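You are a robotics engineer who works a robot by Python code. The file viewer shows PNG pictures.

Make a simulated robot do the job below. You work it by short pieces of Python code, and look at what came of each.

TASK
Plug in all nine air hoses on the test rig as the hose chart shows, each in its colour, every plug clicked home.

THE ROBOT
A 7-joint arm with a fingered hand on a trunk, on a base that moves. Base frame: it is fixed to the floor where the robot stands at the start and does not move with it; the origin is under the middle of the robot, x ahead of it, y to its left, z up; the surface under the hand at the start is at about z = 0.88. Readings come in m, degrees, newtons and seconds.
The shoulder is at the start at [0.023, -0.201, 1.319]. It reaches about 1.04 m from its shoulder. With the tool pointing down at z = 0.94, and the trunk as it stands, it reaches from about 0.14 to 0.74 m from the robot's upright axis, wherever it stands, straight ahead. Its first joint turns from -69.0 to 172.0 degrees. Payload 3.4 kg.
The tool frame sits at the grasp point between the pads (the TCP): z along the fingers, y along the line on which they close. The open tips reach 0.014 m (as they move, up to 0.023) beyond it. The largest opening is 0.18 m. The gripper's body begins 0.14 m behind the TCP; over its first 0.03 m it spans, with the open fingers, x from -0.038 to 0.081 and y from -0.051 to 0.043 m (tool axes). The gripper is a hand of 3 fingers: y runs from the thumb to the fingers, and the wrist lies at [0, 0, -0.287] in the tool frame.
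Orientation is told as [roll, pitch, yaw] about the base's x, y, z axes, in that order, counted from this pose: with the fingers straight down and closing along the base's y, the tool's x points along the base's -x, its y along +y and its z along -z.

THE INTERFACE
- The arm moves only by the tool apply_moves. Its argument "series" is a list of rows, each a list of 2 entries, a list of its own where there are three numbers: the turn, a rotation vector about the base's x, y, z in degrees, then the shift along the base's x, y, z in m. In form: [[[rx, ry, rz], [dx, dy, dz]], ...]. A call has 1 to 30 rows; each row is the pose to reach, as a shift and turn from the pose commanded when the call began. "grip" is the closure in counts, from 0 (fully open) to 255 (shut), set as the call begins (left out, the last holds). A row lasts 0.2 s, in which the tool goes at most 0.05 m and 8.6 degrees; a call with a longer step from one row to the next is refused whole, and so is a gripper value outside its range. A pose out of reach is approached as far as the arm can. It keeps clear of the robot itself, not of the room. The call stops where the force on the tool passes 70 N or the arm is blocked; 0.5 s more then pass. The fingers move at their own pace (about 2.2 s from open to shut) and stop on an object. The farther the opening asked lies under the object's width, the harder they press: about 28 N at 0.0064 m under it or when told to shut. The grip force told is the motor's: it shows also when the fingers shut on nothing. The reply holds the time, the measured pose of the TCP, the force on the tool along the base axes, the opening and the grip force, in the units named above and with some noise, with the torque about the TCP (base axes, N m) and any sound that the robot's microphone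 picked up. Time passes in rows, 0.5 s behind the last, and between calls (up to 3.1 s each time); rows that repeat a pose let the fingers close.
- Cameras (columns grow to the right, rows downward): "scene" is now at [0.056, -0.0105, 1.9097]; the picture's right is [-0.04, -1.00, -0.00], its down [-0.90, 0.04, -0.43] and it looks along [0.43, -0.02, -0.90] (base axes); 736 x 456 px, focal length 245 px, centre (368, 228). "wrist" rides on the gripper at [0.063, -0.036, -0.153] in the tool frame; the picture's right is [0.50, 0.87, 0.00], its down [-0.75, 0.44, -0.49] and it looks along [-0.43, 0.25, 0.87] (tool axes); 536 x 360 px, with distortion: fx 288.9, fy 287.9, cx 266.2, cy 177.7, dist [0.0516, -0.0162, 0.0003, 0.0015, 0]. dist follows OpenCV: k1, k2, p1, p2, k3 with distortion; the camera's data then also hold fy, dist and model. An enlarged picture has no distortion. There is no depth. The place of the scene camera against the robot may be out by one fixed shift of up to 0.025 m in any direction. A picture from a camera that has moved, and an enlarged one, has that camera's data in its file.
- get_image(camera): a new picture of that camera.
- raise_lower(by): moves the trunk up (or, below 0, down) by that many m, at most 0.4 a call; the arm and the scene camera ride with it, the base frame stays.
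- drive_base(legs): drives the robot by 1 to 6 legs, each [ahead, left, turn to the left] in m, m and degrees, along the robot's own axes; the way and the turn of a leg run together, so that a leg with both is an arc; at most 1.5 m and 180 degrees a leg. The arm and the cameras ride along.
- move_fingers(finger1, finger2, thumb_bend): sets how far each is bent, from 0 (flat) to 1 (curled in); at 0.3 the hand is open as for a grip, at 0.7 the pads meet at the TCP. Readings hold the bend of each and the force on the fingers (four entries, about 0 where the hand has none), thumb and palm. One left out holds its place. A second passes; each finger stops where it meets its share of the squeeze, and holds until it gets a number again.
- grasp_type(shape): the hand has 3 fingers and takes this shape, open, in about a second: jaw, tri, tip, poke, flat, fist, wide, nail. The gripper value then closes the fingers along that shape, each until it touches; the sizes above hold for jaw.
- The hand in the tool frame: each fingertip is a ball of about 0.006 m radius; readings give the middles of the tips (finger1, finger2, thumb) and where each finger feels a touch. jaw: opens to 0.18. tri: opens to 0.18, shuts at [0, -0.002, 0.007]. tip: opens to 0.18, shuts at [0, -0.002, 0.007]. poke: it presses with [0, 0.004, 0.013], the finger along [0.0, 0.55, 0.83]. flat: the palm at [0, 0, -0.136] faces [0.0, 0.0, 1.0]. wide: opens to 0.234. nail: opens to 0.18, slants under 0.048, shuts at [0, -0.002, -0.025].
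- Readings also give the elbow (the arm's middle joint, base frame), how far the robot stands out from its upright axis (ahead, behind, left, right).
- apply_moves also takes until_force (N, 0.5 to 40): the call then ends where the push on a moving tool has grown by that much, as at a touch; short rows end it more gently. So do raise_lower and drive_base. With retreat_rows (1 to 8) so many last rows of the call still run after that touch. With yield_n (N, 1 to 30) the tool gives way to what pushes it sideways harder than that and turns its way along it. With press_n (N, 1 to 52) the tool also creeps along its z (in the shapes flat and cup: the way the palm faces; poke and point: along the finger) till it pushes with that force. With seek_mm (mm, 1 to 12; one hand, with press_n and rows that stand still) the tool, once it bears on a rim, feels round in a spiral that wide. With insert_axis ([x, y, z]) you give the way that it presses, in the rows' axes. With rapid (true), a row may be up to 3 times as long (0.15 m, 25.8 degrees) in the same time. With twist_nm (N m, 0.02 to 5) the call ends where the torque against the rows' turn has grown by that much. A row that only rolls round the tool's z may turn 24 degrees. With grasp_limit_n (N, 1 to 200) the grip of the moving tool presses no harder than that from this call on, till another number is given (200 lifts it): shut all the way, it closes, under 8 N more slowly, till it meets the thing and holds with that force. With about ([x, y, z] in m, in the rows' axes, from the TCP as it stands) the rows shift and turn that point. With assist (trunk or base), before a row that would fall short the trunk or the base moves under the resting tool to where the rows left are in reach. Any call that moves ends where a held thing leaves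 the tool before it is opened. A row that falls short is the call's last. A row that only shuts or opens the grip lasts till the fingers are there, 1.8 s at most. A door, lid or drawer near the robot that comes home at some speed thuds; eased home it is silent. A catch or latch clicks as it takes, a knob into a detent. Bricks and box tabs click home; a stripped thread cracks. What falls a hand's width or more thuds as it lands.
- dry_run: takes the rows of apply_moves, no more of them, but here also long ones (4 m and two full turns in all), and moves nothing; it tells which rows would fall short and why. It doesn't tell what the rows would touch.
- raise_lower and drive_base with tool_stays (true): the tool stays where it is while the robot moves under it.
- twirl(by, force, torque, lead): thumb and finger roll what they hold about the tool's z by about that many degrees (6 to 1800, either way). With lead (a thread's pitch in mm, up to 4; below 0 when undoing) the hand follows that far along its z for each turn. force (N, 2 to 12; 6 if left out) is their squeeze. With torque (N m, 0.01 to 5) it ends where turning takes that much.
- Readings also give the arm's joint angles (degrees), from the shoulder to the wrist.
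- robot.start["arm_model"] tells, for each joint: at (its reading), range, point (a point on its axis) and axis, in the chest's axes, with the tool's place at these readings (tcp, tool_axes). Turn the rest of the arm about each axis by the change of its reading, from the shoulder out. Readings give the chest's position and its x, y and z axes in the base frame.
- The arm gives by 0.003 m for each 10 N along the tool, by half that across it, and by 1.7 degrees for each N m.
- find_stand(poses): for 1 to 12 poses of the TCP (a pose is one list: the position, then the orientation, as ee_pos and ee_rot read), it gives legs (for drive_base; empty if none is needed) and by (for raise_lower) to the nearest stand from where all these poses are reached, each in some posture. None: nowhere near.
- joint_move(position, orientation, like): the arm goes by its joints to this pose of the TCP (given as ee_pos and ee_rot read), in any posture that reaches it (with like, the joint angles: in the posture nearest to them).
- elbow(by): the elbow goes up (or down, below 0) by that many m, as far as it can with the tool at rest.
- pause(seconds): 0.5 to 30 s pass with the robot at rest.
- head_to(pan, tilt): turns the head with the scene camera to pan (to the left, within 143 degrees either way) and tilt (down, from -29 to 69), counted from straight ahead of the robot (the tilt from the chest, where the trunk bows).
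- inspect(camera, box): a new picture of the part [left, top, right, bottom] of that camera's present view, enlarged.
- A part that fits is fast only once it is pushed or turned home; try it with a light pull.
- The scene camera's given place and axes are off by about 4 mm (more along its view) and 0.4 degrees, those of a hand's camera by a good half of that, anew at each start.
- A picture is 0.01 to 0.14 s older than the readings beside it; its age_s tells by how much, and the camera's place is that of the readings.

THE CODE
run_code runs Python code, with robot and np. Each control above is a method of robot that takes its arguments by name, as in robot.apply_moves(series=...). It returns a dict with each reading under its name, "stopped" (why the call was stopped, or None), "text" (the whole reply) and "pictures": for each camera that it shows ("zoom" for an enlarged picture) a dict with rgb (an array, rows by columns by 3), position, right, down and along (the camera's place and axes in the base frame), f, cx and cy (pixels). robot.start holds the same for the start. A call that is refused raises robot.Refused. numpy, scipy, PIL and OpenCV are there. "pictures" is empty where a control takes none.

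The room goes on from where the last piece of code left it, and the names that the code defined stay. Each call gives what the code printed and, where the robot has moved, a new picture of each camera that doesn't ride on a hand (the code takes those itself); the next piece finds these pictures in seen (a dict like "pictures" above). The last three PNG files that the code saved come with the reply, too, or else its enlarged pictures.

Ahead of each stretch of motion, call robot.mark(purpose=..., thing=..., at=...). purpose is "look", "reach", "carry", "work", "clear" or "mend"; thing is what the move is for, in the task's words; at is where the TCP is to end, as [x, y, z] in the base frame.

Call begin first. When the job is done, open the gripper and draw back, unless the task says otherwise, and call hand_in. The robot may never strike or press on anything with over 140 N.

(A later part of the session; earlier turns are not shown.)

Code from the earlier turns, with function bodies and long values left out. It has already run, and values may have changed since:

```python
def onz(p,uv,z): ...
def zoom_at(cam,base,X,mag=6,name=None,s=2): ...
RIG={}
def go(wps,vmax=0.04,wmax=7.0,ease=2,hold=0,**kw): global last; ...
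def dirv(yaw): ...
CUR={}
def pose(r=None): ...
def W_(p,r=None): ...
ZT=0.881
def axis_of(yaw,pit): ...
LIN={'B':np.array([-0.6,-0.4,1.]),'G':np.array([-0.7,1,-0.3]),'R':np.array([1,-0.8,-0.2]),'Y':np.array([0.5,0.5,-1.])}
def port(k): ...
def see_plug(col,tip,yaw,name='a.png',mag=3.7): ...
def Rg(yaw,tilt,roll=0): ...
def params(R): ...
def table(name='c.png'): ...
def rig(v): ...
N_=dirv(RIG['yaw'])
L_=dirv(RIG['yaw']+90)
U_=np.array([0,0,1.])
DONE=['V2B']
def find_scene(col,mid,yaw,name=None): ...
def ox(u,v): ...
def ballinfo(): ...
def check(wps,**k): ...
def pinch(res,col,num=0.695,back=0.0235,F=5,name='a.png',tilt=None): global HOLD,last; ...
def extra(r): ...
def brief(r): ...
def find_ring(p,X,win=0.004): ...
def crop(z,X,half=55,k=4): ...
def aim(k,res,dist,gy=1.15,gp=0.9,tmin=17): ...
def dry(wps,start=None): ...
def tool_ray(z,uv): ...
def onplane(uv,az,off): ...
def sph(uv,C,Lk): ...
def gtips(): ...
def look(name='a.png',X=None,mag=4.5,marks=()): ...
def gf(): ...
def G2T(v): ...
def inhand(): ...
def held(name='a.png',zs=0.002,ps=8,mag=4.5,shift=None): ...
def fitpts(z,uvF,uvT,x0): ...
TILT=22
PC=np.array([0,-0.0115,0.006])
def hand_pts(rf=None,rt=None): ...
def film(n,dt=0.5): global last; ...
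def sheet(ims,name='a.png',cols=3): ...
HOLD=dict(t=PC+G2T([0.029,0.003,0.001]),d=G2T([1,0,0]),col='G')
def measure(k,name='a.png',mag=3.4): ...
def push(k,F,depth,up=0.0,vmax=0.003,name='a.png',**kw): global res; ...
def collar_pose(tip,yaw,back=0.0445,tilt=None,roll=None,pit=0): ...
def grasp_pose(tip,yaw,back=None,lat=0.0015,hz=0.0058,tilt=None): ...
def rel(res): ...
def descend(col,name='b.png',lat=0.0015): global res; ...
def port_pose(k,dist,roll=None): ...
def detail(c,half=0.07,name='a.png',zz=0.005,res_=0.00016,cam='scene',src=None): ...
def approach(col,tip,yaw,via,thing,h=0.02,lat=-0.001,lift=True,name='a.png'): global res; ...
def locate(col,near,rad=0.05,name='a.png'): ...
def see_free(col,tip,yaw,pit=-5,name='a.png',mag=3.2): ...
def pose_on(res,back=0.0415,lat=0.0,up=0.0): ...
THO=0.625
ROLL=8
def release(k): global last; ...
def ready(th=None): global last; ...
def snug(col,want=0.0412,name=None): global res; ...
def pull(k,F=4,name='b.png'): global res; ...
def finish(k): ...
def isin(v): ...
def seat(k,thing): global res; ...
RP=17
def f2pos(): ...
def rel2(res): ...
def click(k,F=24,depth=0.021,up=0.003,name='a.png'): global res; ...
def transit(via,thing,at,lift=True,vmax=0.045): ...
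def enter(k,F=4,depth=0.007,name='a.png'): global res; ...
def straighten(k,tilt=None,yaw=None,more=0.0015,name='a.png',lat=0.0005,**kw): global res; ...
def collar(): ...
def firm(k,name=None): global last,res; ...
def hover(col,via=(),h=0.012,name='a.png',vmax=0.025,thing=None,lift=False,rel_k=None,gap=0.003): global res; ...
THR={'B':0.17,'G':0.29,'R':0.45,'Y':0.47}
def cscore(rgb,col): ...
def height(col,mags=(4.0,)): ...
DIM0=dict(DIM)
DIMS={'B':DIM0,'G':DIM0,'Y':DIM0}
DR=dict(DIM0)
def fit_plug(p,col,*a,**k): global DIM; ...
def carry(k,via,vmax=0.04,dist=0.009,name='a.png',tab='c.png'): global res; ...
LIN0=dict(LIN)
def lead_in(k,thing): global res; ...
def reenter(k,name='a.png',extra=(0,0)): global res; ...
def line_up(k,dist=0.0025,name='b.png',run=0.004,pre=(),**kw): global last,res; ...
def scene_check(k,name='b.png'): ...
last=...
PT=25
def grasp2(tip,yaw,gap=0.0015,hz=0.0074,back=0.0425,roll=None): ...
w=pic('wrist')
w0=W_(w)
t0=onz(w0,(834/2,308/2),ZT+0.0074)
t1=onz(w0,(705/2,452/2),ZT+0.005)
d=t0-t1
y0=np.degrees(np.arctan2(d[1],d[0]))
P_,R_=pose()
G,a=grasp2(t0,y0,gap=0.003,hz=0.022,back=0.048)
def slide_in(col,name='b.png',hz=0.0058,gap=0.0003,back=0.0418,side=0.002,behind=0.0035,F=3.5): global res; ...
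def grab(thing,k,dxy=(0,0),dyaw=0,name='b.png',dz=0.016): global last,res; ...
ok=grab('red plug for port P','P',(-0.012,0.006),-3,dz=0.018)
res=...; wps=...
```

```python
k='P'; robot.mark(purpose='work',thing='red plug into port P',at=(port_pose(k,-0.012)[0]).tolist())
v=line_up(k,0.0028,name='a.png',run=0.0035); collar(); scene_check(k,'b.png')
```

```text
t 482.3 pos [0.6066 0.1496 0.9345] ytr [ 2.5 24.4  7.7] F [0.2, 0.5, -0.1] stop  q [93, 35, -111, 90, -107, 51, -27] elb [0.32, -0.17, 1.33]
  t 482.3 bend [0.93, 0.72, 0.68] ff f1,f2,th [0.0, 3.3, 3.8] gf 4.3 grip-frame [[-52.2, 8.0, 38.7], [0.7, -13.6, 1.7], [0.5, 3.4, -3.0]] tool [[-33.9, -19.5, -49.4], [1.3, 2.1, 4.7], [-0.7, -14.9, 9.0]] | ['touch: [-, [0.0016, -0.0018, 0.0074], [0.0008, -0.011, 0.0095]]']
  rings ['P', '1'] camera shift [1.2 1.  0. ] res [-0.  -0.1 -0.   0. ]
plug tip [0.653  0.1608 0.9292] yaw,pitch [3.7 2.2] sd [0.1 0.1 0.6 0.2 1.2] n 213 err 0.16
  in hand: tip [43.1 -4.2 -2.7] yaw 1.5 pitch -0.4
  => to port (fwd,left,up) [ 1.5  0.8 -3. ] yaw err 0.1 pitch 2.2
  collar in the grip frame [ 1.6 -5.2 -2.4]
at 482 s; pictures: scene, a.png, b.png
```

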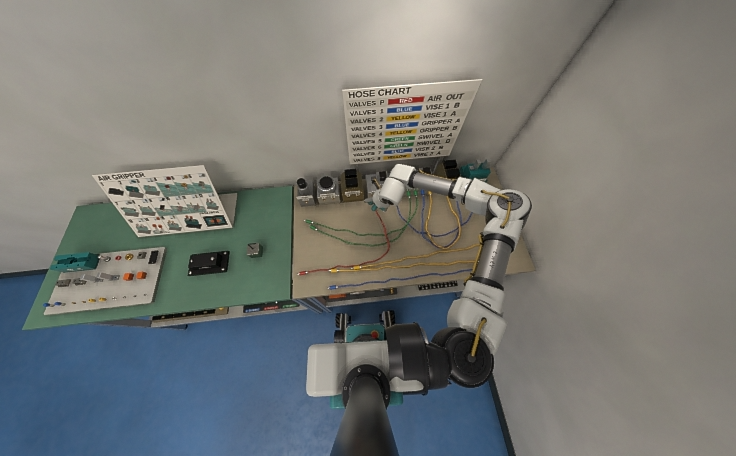

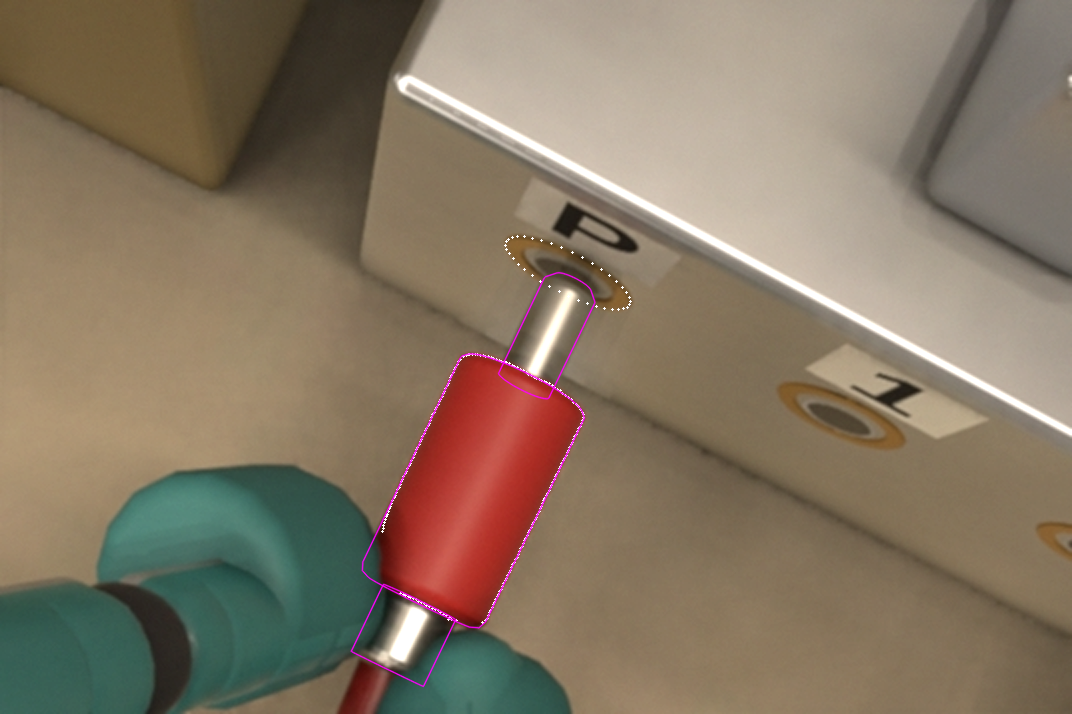

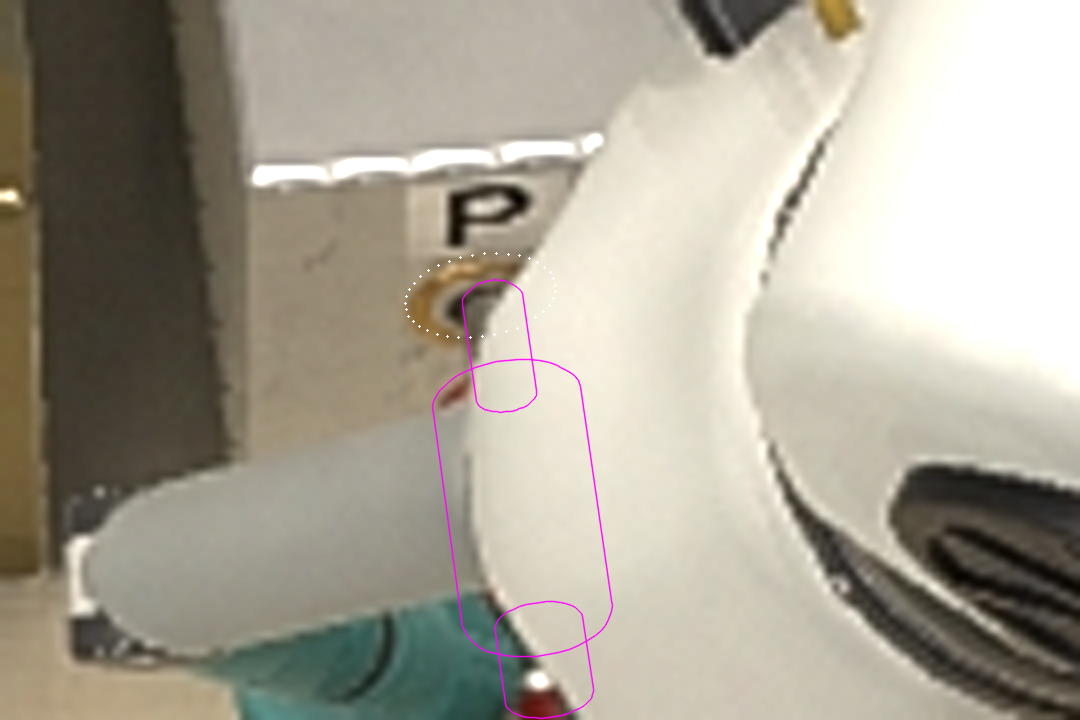

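```python
def trim(k,name='b.png',fwd=0.0):
    global res,last
    v=rig(port(k)-res[0]); d=L_*v[1]+U_*v[2]+N_*fwd
    last=robot.apply_moves(series=[[[0,0,0],(d*f).round(5).tolist()] for f in (0.6,1)]); brief(last)
    res=measure(k,name,mag=2.8); return rig(port(k)-res[0])
def enter(k,F=4.5,depth=0.008,name='a.png'):
    global res,last
    v=rig(port(k)-res[0]); c=L_*v[1]+U_*v[2]; sl=U_*np.radians(res[2])+L_*np.radians(res[1]-RIG['yaw'])
    pts=[c+N_*max(v[0]-0.0008,0.0005)]+[c+N_*(v[0]+s)+sl*s for s in np.linspace(0.002,depth,4)]
    last=robot.apply_moves(series=[[[0,0,0],p.round(5).tolist()] for p in pts],until_force=F); brief(last); extra(last); gf()
    res=measure(k,name,mag=2.8); collar(); return rig(port(k)-res[0])
v=trim(k)
if np.hypot(v[1],v[2])<0.0013: v=enter(k)
```

```text
t 483.3 pos [0.6075 0.1496 0.9314] ytr [ 2.5 24.4  7.8] F [0.3, -0.4, -0.4] stop  q [93, 35, -111, 90, -107, 50, -27] elb [0.32, -0.17, 1.33]
  rings ['1'] camera shift [-0.6  0.6 -0. ] res [-0.1  0. ]
plug tip [0.6521 0.1603 0.926 ] yaw,pitch [3.7 1.9] sd [0.1 0.1 0.5 0.2 1.2] n 213 err 0.16
  in hand: tip [43.1 -4.1 -2.8] yaw 1.4 pitch -0.7
  => to port (fwd,left,up) [2.3 1.2 0.2] yaw err 0.2 pitch 1.9
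t 485.0 pos [0.6149 0.1525 0.9309] ytr [ 2.5 24.4  7.8] F [-0.1, 1.0, -0.1] stop stopped in row 5: the force on the tool changed by as much a q [93, 34, -111, 88, -106, 50, -28] elb [0.32, -0.17, 1.33]
  t 485.0 bend [0.93, 0.72, 0.68] ff f1,f2,th [0.0, 3.2, 3.7] gf 3.2 grip-frame [[-52.2, 8.0, 38.7], [0.3, -13.5, 0.4], [0.5, 3.4, -3.0]] tool [[-33.9, -19.5, -49.4], [0.4, 2.0, 5.7], [-0.7, -14.9, 9.0]] | ['touch: [-, [-0.0007, -0.0019, 0.0072], [0.0009, -0.011, 0.0107]]']
  rings ['1'] camera shift [ 0.1  0.2 -0. ] res [-0. -0.]
plug tip [0.6598 0.1617 0.9253] yaw,pitch [2.3 1.6] sd [0.1 0.1 0.5 0.2 1.3] n 206 err 0.17
  in hand: tip [42.7 -5.4 -2.8] yaw 0.0 pitch -0.8
  => to port (fwd,left,up) [-5.5  0.3  0.9] yaw err -1.2 pitch 1.6
  collar in the grip frame [ 1.2 -5.4 -2.2]
at 485 s; pictures: scene, b.png, a.png
```

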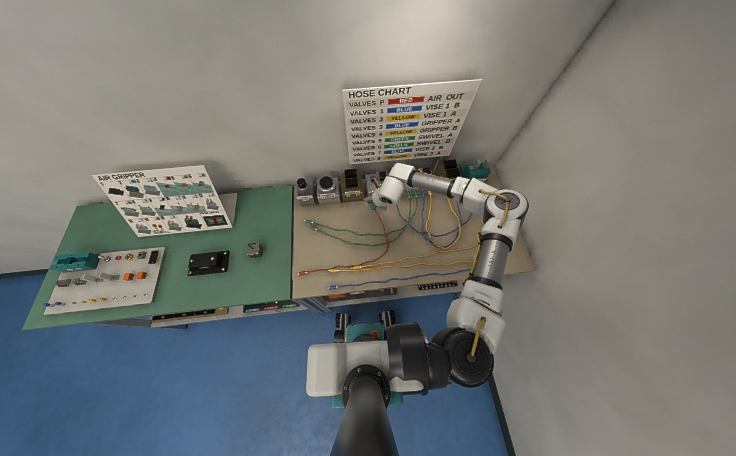

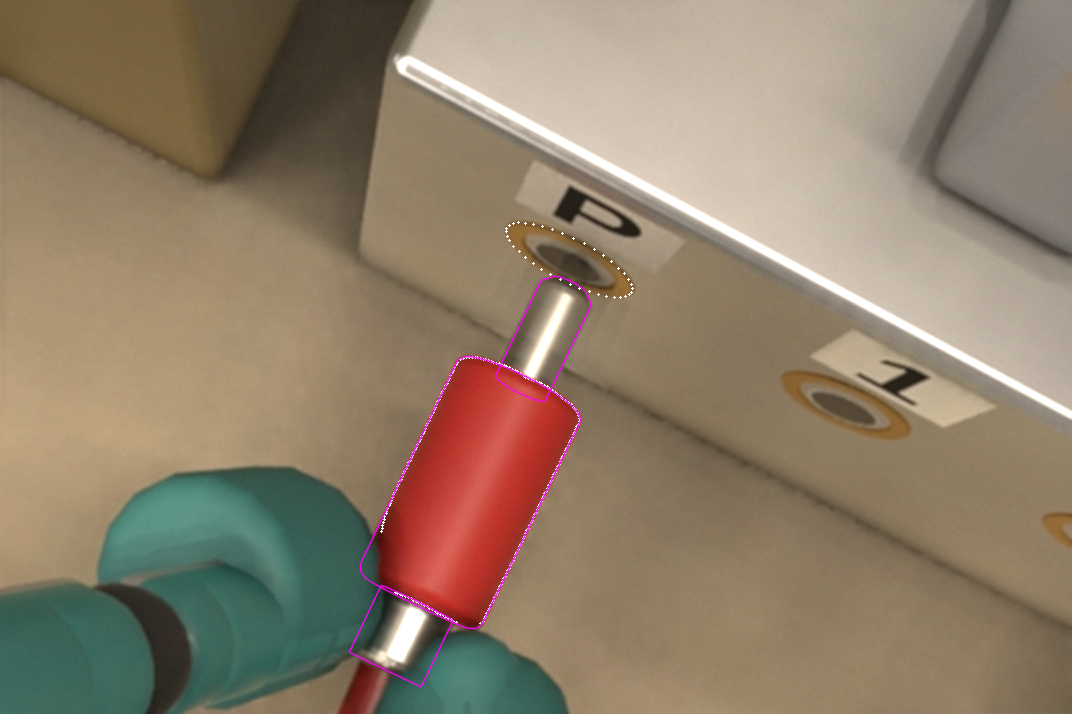

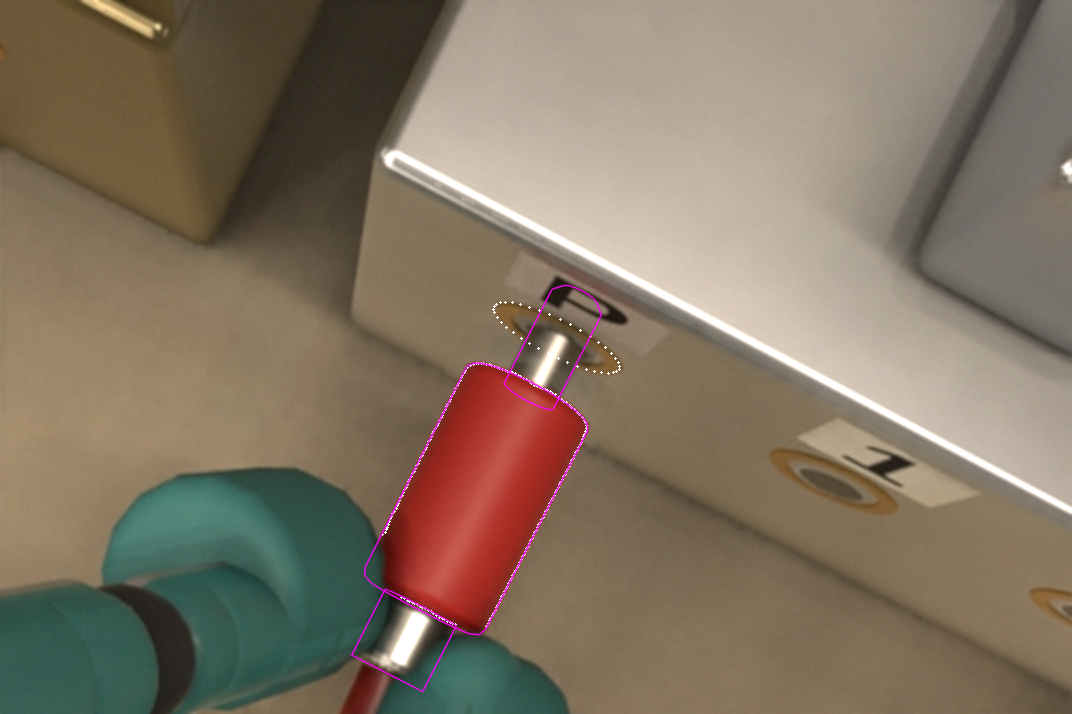

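```python
def finish(k,up=0.002,F=27):
    if not click(k,F=F,up=up,depth=0.024,name='b.png'): print('NO SNAP'); return False
    dp=pull(k,F=5,name='a.png'); print('depth after pull %.1f mm'%(dp*1e3),'force',last['force'])
    if dp>0.0102: DONE.append(k); return True
    return False
def home(k):
    "the nipple is in: square the plug, firm the pinch, press home, pull"
    global res,last
    d=L_*(0.0015+0.03*np.radians(res[1]-RIG['yaw']))+U_*(0.02*np.radians(res[2]))+N_*0.001
    last=robot.apply_moves(series=[[[0,0,0],d.round(5).tolist()]],grasp_limit_n=200); brief(last)
    c=firm(k,'c.png'); v=rig(port(k)-res[0]); print('  collar height with the tip on the axis %.1f'%((c[2]+v[2])*1e3))
    if abs(c[2]+v[2]*0.6+0.0003)>0.003 or last['finger forces'][1]<6 or v[0]>-0.003: print('GRIP DOUBTFUL'); return False
    res=(res[0],res[1],0.6*res[2])
    return finish(k)
print(home('P'),DONE)
```

```text
t 485.9 pos [0.614  0.153  0.9334] ytr [ 2.5 24.4  7.7] F [0.0, -0.5, -0.8] stop  q [93, 34, -111, 89, -106, 51, -28] elb [0.32, -0.16, 1.33]
  t 486.7 bend [0.93, 0.71, 0.7] ff f1,f2,th [0.0, 9.1, 9.6] gf 9.4 grip-frame [[-52.2, 8.0, 38.7], [-0.1, -18.0, 2.4], [0.7, -3.2, -1.5]] tool [[-33.9, -19.5, -49.4], [0.8, 6.5, 3.7], [0.1, -8.3, 7.7]] | ['touch: [-, [0.0005, 0.0039, 0.007], [0.0009, -0.0041, 0.0076]]']
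  rings ['1'] camera shift [ 0.8  1.  -0. ] res [-0.  -0.1]
plug tip [0.6594 0.1622 0.9268] yaw,pitch [8.9 0.7] sd [0.1 0.1 0.5 0.2 1.2] n 211 err 0.1
  in hand: tip [42.8 -6.7 -3.8] yaw 6.4 pitch -2.6
  => to port (fwd,left,up) [-5.  -0.2 -0.6] yaw err 5.4 pitch 0.7
  collar in the grip frame [  1.6 -11.3  -1.9]
  collar height with the tip on the axis -2.5
t 489.1 pos [0.6178 0.1605 0.9317] ytr [ 2.6 23.2  7.7] F [-9.0, 0.3, 0.6] stop stopped in row 9: the force on the tool changed by as much a q [92, 33, -110, 86, -104, 51, -31] elb [0.33, -0.16, 1.33]
  t 489.1 bend [0.93, 0.71, 0.69] ff f1,f2,th [0.0, 12.4, 15.5] gf 14.0 grip-frame [[-52.2, 8.0, 38.7], [-2.7, -17.9, 0.5], [1.1, -3.3, -0.4]] tool [[-33.9, -19.5, -49.4], [-2.3, 6.4, 4.5], [0.9, -8.2, 6.8]] | ['touch: [-, [-0.0022, 0.0027, 0.0087], [0.0023, -0.006, 0.008]]']
  rings ['1'] camera shift [1.6 0.1 0. ] res [ 0.1 -0.1]
plug tip [0.662  0.1612 0.9239] yaw,pitch [-2.   0.5] sd [0.1 0.1 0.5 0.2 1.2] n 173 err 0.17
  in hand: tip [ 40.2 -13.9  -2.9] yaw -4.5 pitch -0.1
  => to port (fwd,left,up) [-7.6  0.9  2.3] yaw err -5.6 pitch 0.5
NO SNAP
False ['V2B', '6', 'V2A', '8', '7', '5', '3', 'GA']
at 489 s; pictures: scene, c.png, b.png
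```

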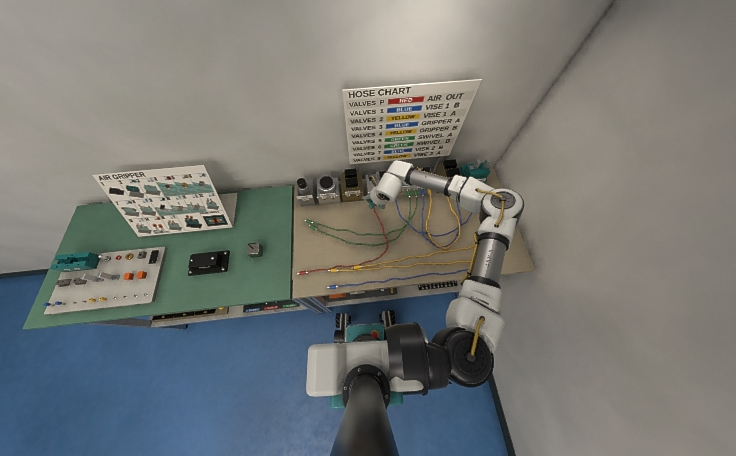

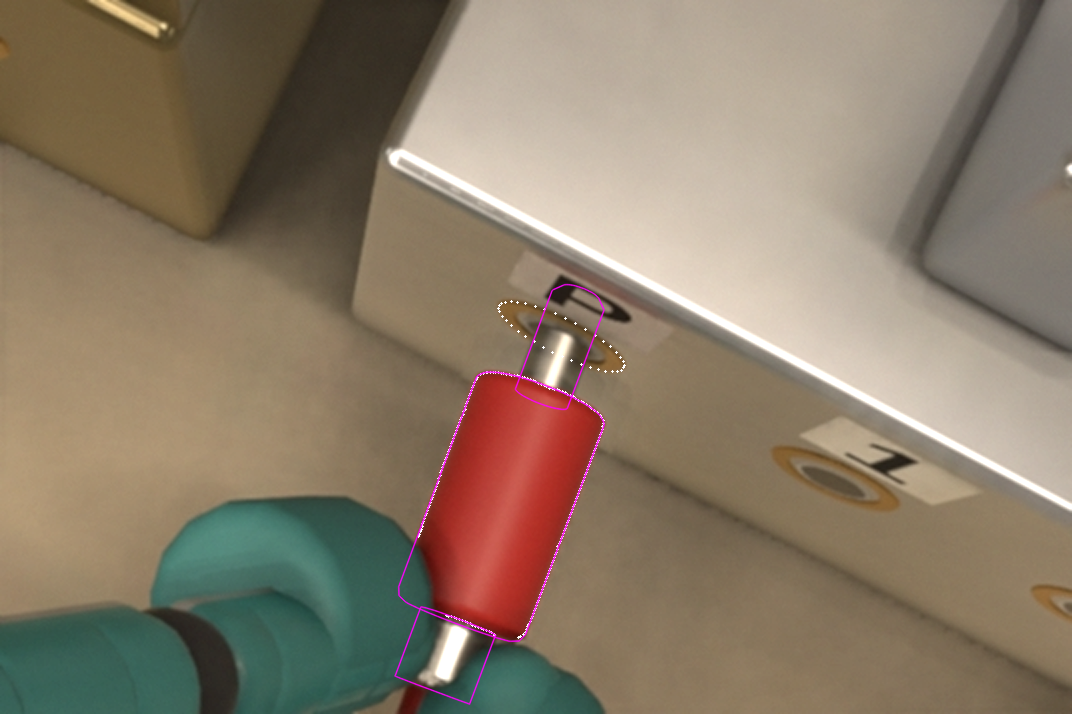

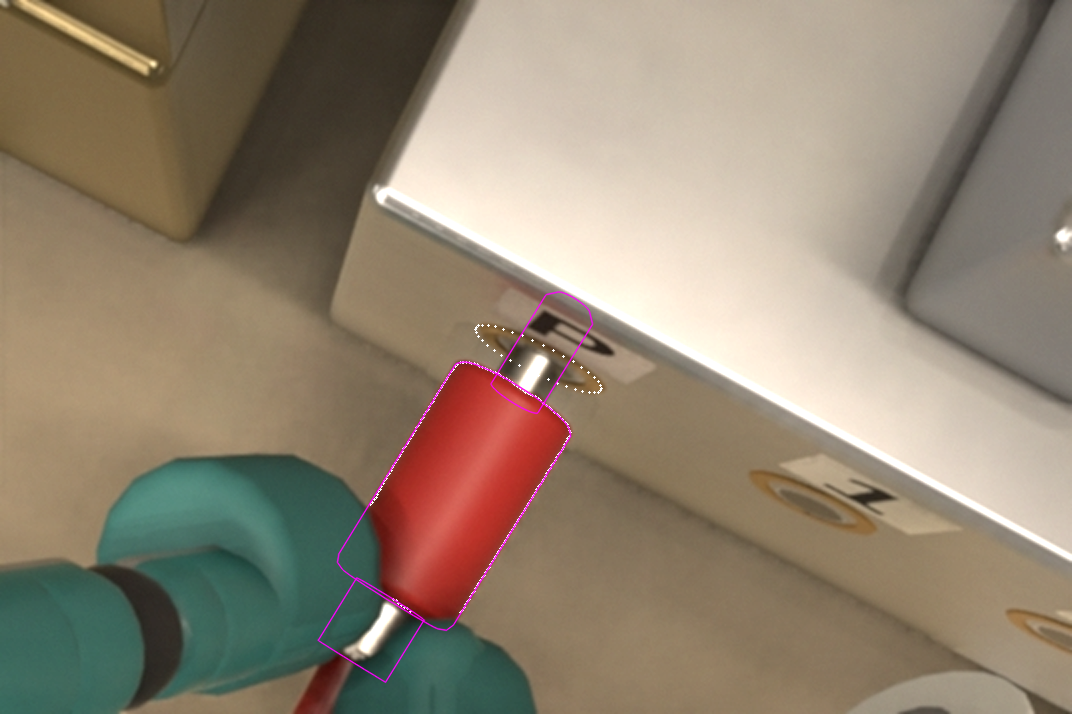

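```python
def click(k,F=24,depth=0.021,up=0.003,name='a.png',lat=-0.0012):
    global res
    P_,R_=pose(); a=tuple(params(R_)); c=P_+L_*0.036*np.radians(res[1]-RIG['yaw'])+U_*0.036*np.radians(res[2])
    r=go([(c+N_*0.002,a),(c+N_*depth+U_*up+L_*lat,a)],vmax=0.003,ease=0,until_force=F); gf(); snap='snap' in r['text'] or 'click' in r['text']
    P_,R_=pose(); HOLD['t']=R_.T@(port(k)+N_*(0.012 if snap else 0.007)-P_); HOLD['d']=R_.T@N_; res=measure(k,name,mag=2.8); return snap
res=(res[0],res[1],0.0)
print(finish('P',up=0.0,F=23),DONE)
```

```text
t 491.4 pos [0.6227 0.1575 0.9331] ytr [ 2.7 23.3  7.8] F [-9.5, -0.8, 2.7] stop stopped in row 9: the force on the tool changed by as much a q [92, 33, -109, 85, -104, 51, -32] elb [0.33, -0.16, 1.33]
  >> heard: snap
  t 491.4 bend [0.93, 0.71, 0.68] ff f1,f2,th [0.0, 15.4, 20.5] gf 17.8 grip-frame [[-52.2, 8.0, 38.7], [-1.4, -16.8, 1.0], [0.3, -2.2, -1.0]] tool [[-33.9, -19.5, -49.4], [-0.9, 5.3, 4.6], [-0.1, -9.3, 7.0]] | ['touch: [-, [-0.0011, 0.0026, 0.0094], [0.0018, -0.0084, 0.0082]]']
  rings ['1'] camera shift [ 0.5 -0.4  0. ] res [ 0. -0.]
plug tip [0.6662 0.162  0.9248] yaw,pitch [ 1.8 -0.5] sd [0.1 0.1 0.6 0.2 1.3] n 180 err 0.14
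  in hand: tip [40.7 -9.8 -4.1] yaw -0.9 pitch -1.7
  => to port (fwd,left,up) [-11.9   0.4   1.4] yaw err -1.7 pitch -0.5
t 492.7 pos [0.6195 0.155  0.9325] ytr [ 2.3 24.6  7.8] F [7.1, 0.9, 0.2] stop  q [92, 34, -110, 88, -106, 51, -29] elb [0.32, -0.16, 1.33]
  >> mean force: [4.74, 0.92, 0.75]
  t 492.7 bend [0.93, 0.71, 0.69] ff f1,f2,th [0.1, 12.4, 12.2] gf 12.2 grip-frame [[-52.2, 8.0, 38.7], [0.1, -17.5, 1.1], [0.6, -3.4, -0.3]] tool [[-33.9, -19.5, -49.4], [0.5, 6.0, 5.0], [0.4, -8.1, 6.5]] | ['touch: [-, [-0.0016, 0.0034, 0.0095], [0.001, -0.0064, 0.0097]]']
  rings ['1'] camera shift [2. 1. 0.] res [ 0.  -0.2]
plug tip [0.6661 0.1621 0.9247] yaw,pitch [4.9 0.2] sd [0.1 0.1 0.5 0.2 1.2] n 200 err 0.15
  in hand: tip [42.2 -8.3 -4.8] yaw 2.6 pitch -2.7
  => to port (fwd,left,up) [-11.8   0.3   1.5] yaw err 1.3 pitch 0.2
depth after pull 11.8 mm force [7.1, 0.9, 0.2]
True ['V2B', '6', 'V2A', '8', '7', '5', '3', 'GA', 'P']
at 493 s; pictures: scene, b.png, a.png
```

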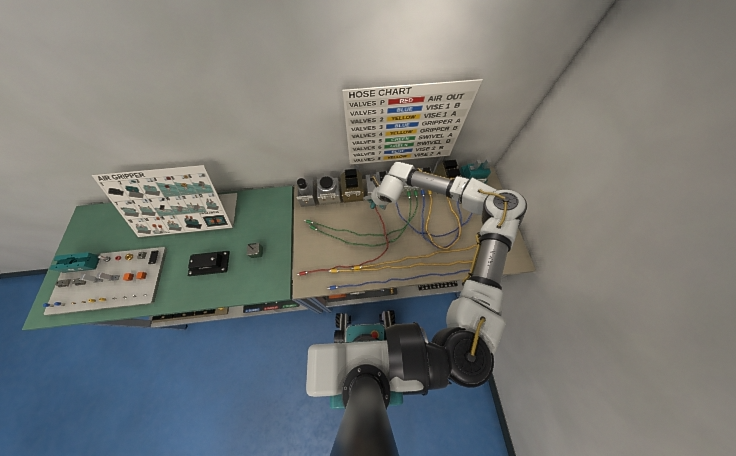

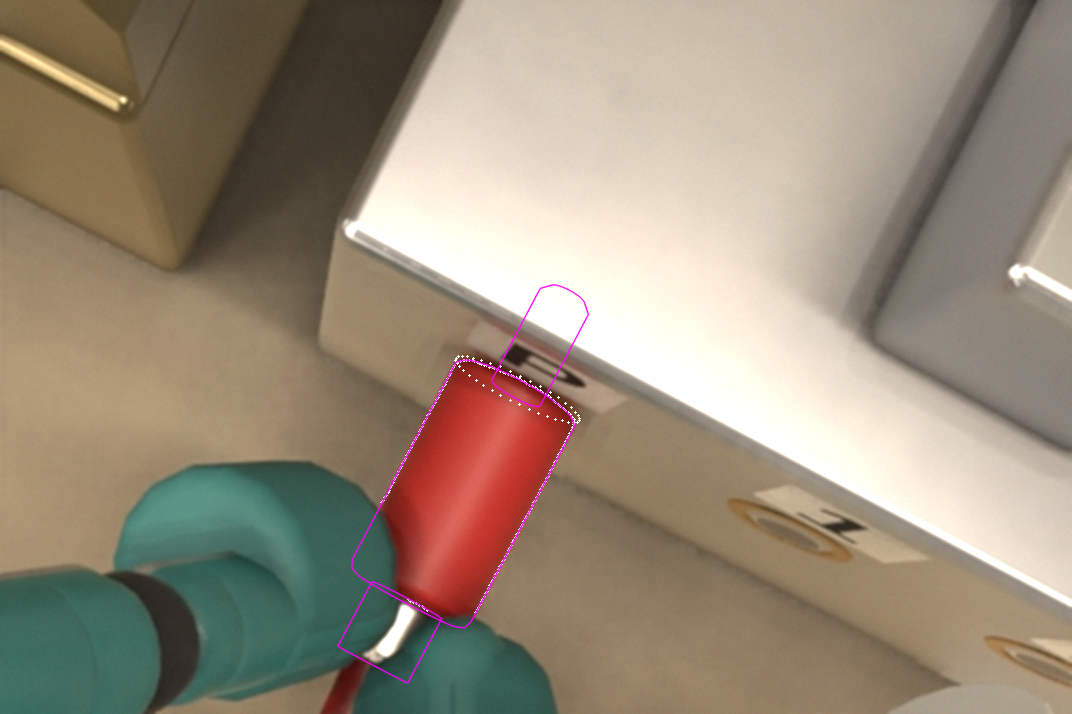

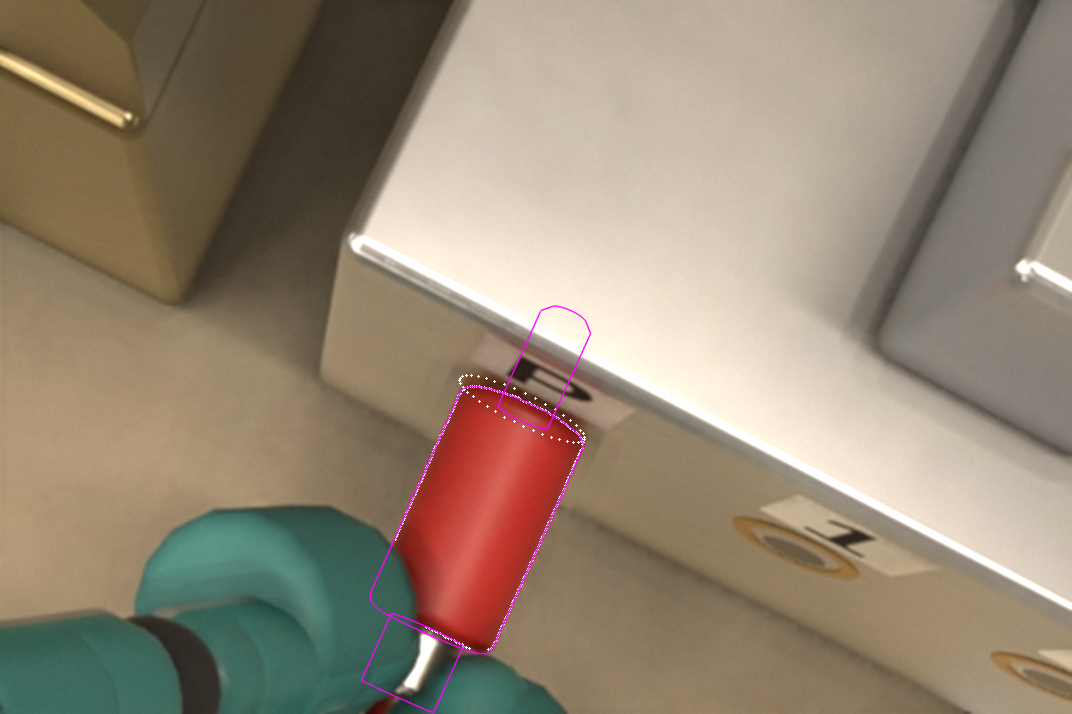

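```python
table('c.png'); detail((0.53,0.45),0.06,'a.png'); res=find_scene('G',(0.548,0.468),70,'b.png'); g1=res; g2=find_scene('G',(0.516,0.447),53,None)
G,a=grasp2(g1[0],g1[1]); print(G,a)
```

```text
plug tip [0.5552 0.4901 0.8883] yaw,pitch [69.2 -0.1] sd [0.1 0.1 0.1 0.2 0.2] n 284 err 1.18
plug tip [0.5284 0.4665 0.8883] yaw,pitch [55.9 -0.1] sd [0.1 0.1 0.1 0.2 0.2] n 271 err 0.9
[0.55127297 0.44443393 0.89223795] (np.float64(69.15514292554744), 25, 17)
at 493 s; pictures: c.png, a.png, b.png
```

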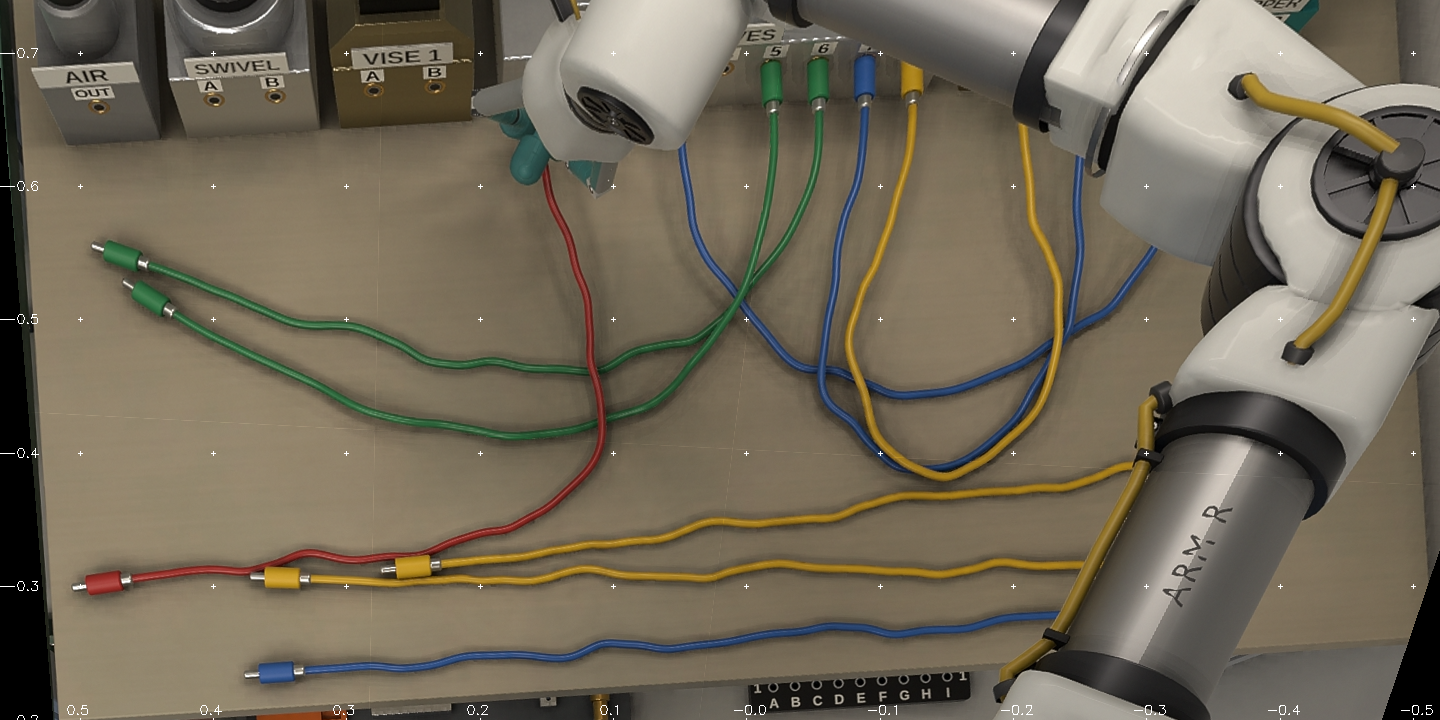

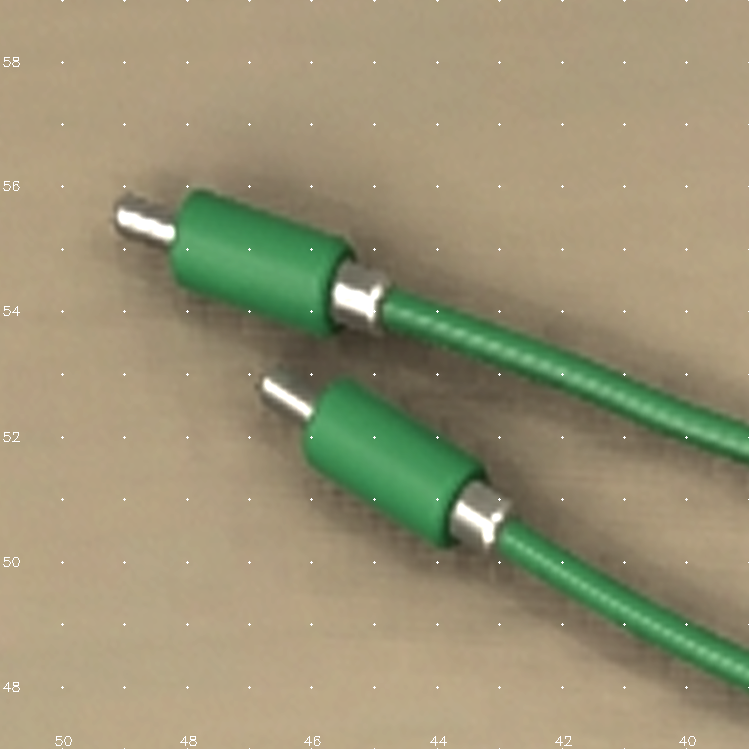

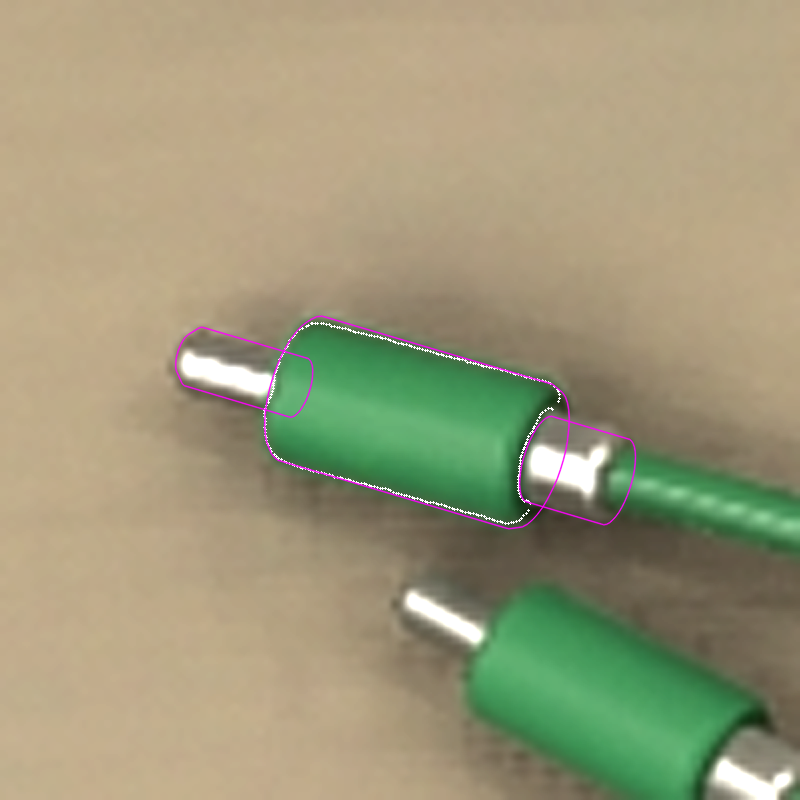

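```python
def release(k,th=None):
    global last
    P_,R_=pose(); robot.mark(purpose='clear',thing='plug in port '+k,at=(P_+[-0.01,0,0.03]).tolist())
    last=robot.move_fingers(thumb_bend=THO if th is None else th); gf()
def hover(col,via=(),h=0.015,name='a.png',vmax=0.045,thing=None,rel_k=None,gap=0.002,th=None,lim=19):
    "let go, come to just over and behind the next collar and measure the plug from there"
    global res
    P_,R_=pose(); a0=tuple(params(R_)); tip,yaw=res[0],res[1]
    G,a=grasp2(tip,yaw,gap=gap,hz=0.0074+h,back=0.046)
    wps=([(P_-N_*0.008+U_*0.022-L_*0.002,a0)] if rel_k else [])+[(np.array(p[:3],float),(p[3],PT-1,p[4] if len(p)>4 else ROLL)) for p in via]
    if via: wps+=[(G+[0,0,0.022]-0.004*dirv(yaw),a)]
    wps+=[(G,a)]
    if not check(wps+[grasp2(tip,yaw)],vmax=vmax): return False
    if rel_k: release(rel_k,th)
    if thing: robot.mark(purpose='reach',thing=thing,at=grasp2(tip,yaw)[0].tolist())
    r=go(wps,vmax=vmax,hold=1,grasp_limit_n=lim); gf(); HOLD['col']=col
    if r['stopped']: return False
    res=see_plug(col,tip,yaw,name=name,mag=2.8); rel2(res); return True
res=g1
print(hover('G',[(0.572,0.22,0.975,18,10),(0.548,0.37,0.962,52,14)],thing='green plug for SWIVEL B',rel_k='P',th=0.64))
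```

```text
14 rows; face room 24 mm; every row is in reach
  t 495.0 bend [0.93, 0.73, 0.64] ff f1,f2,th [0.0, 4.7, 0.9] gf 3.0 grip-frame [[-52.2, 8.0, 38.7], [-1.2, -9.2, 4.1], [0.0, 8.3, -0.5]] tool [[-33.9, -19.5, -49.4], [0.4, -2.3, 1.7], [-0.2, -19.8, 6.5]] | ['touch: [-, [-0.0002, -0.0065, 0.0072], [0.0006, -0.0138, 0.0074]]']
t 496.0 pos [0.6137 0.1589 0.9442] ytr [ 2.8 24.2  8.4] F [0.4, 0.1, -0.4] stop stopped in row 3: the held thing left the tool; the commande q [93, 35, -109, 89, -106, 52, -29] elb [0.32, -0.17, 1.33]
  t 496.0 bend [0.93, 0.72, 0.64] ff f1,f2,th [0.0, 0.1, 0.0] gf 0.2 grip-frame [[-52.2, 8.0, 38.7], [-0.6, -11.3, 1.7], [0.0, 8.3, -0.5]] tool [[-33.9, -19.5, -49.4], [0.1, -0.2, 4.2], [-0.2, -19.8, 6.5]] | []
False
at 496 s; pictures: scene
```

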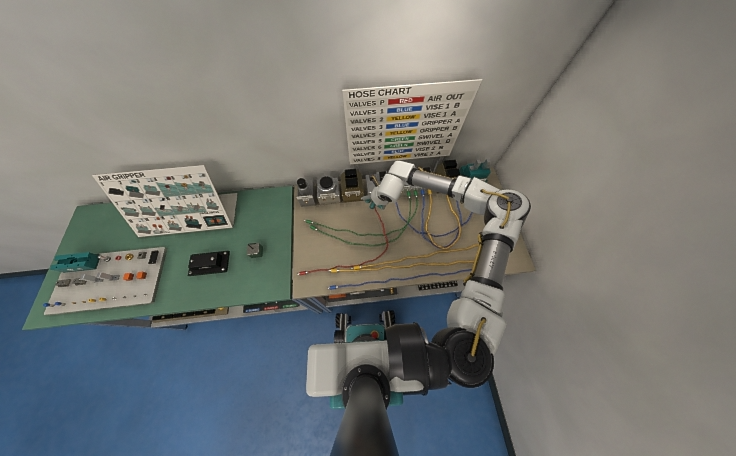

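```python
res=g1
print(hover('G',[(0.572,0.22,0.975,18,10),(0.548,0.37,0.962,52,14)],thing='green plug for SWIVEL B'))
scene_check('P','b.png')
```

```text
13 rows; face room 31 mm; every row is in reach
t 499.2 pos [0.5501 0.4397 0.9057] ytr [68.9 25.3 16.6] F [0.1, -0.4, 0.0] stop  q [75, 6, -95, 52, -72, 59, -118] elb [0.36, 0.02, 1.22]
  t 499.2 bend [0.93, 0.72, 0.64] ff f1,f2,th [0.0, 0.0, 0.0] gf 0.0 grip-frame [[-52.2, 8.0, 38.7], [-0.6, -11.3, 1.7], [0.0, 8.3, -0.5]] tool [[-33.9, -19.5, -49.4], [0.1, -0.2, 4.2], [-0.2, -19.8, 6.5]] | []
plug tip [0.5546 0.49   0.8881] yaw,pitch [70.7 -1.1] sd [0.1 0.1 0.3 0.2 0.6] n 296 err 0.11
  vs finger2: tip ahead 47.3, axis left 11.7 (10.3 = touch), collar above -13.5; f2 height 20.9
True
at 499 s; pictures: scene, a.png, b.png
```

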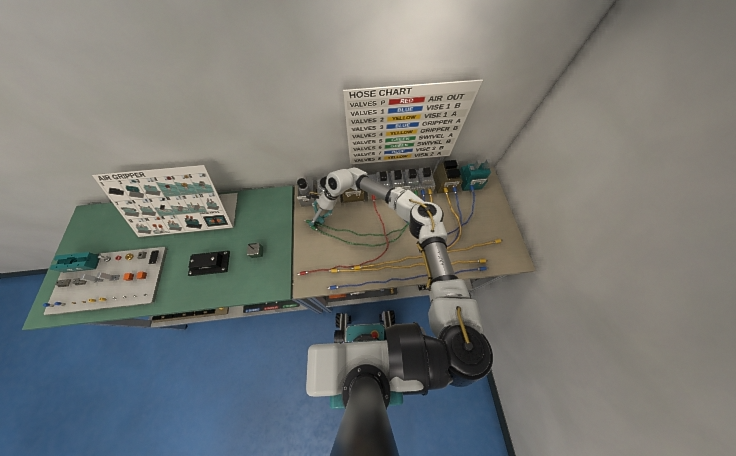

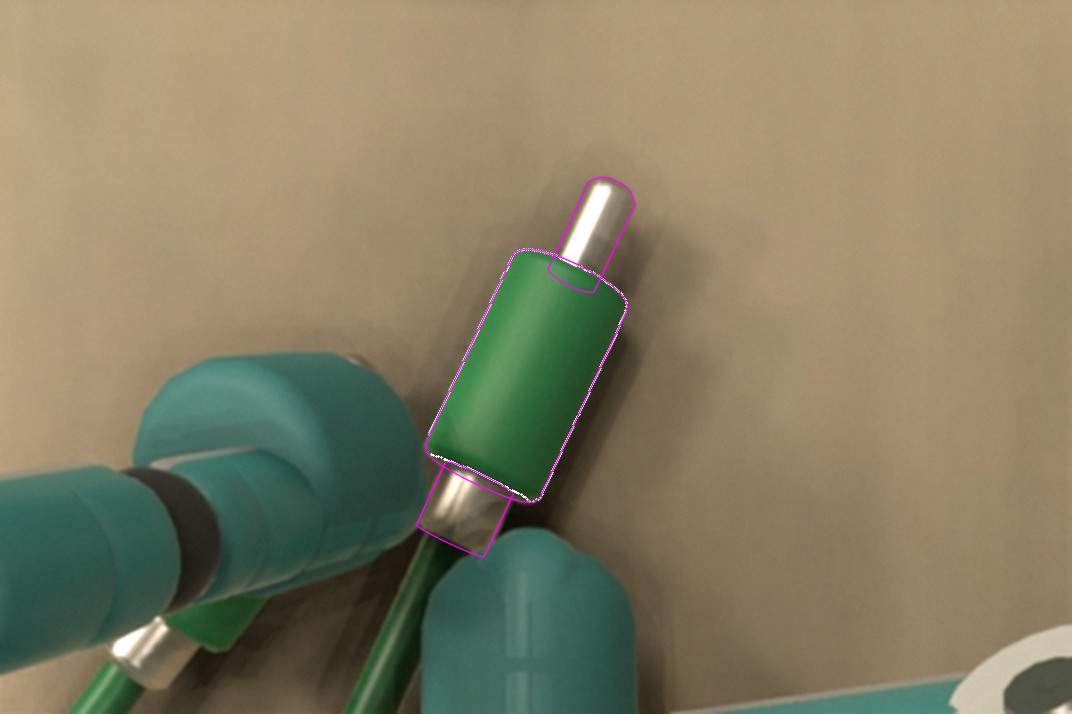

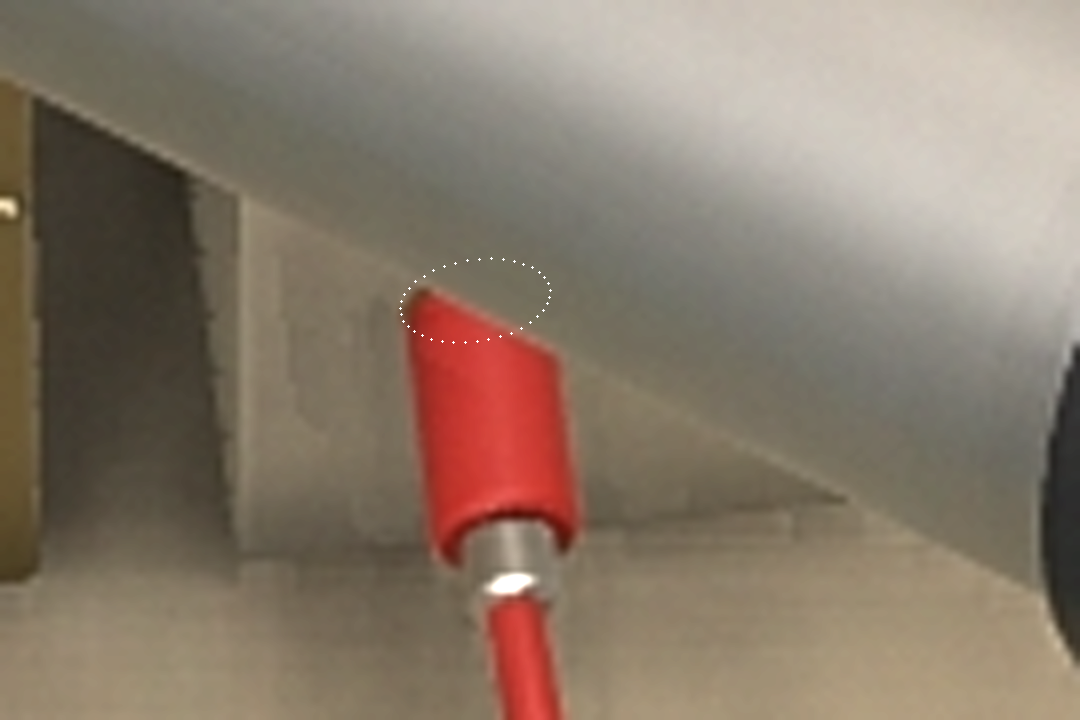

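```python
ok=slide_in('G',hz=0.0064,gap=-0.0003,side=0.0005,behind=0.003); print(ok)
```

```text
t 500.6 pos [0.5506 0.4425 0.8921] ytr [71.3 25.2 17.3] F [0.4, -1.0, 1.3] stop  q [73, 3, -94, 47, -70, 61, -123] elb [0.35, 0.04, 1.21]
  t 500.6 bend [0.93, 0.72, 0.64] ff f1,f2,th [0.0, 0.0, 0.2] gf 0.1 grip-frame [[-52.2, 8.0, 38.7], [-0.6, -11.3, 1.7], [0.0, 8.3, -0.5]] tool [[-33.9, -19.5, -49.4], [0.1, -0.2, 4.2], [-0.2, -19.8, 6.5]] | ['touch: [-, -, [0.0006, -0.0173, 0.0091]]']
plug tip [0.5546 0.4882 0.8882] yaw,pitch [70.6 -1. ] sd [0.1 0.1 0.3 0.2 0.6] n 234 err 0.1
  in hand: tip [41.8 -2.3 -3.9] yaw -0.9 pitch -4.0
  vs finger2: tip ahead 42.8, axis left 10.6 (10.3 = touch), collar above 0.2; f2 height 7.3
True
at 501 s; pictures: scene, b.png
```

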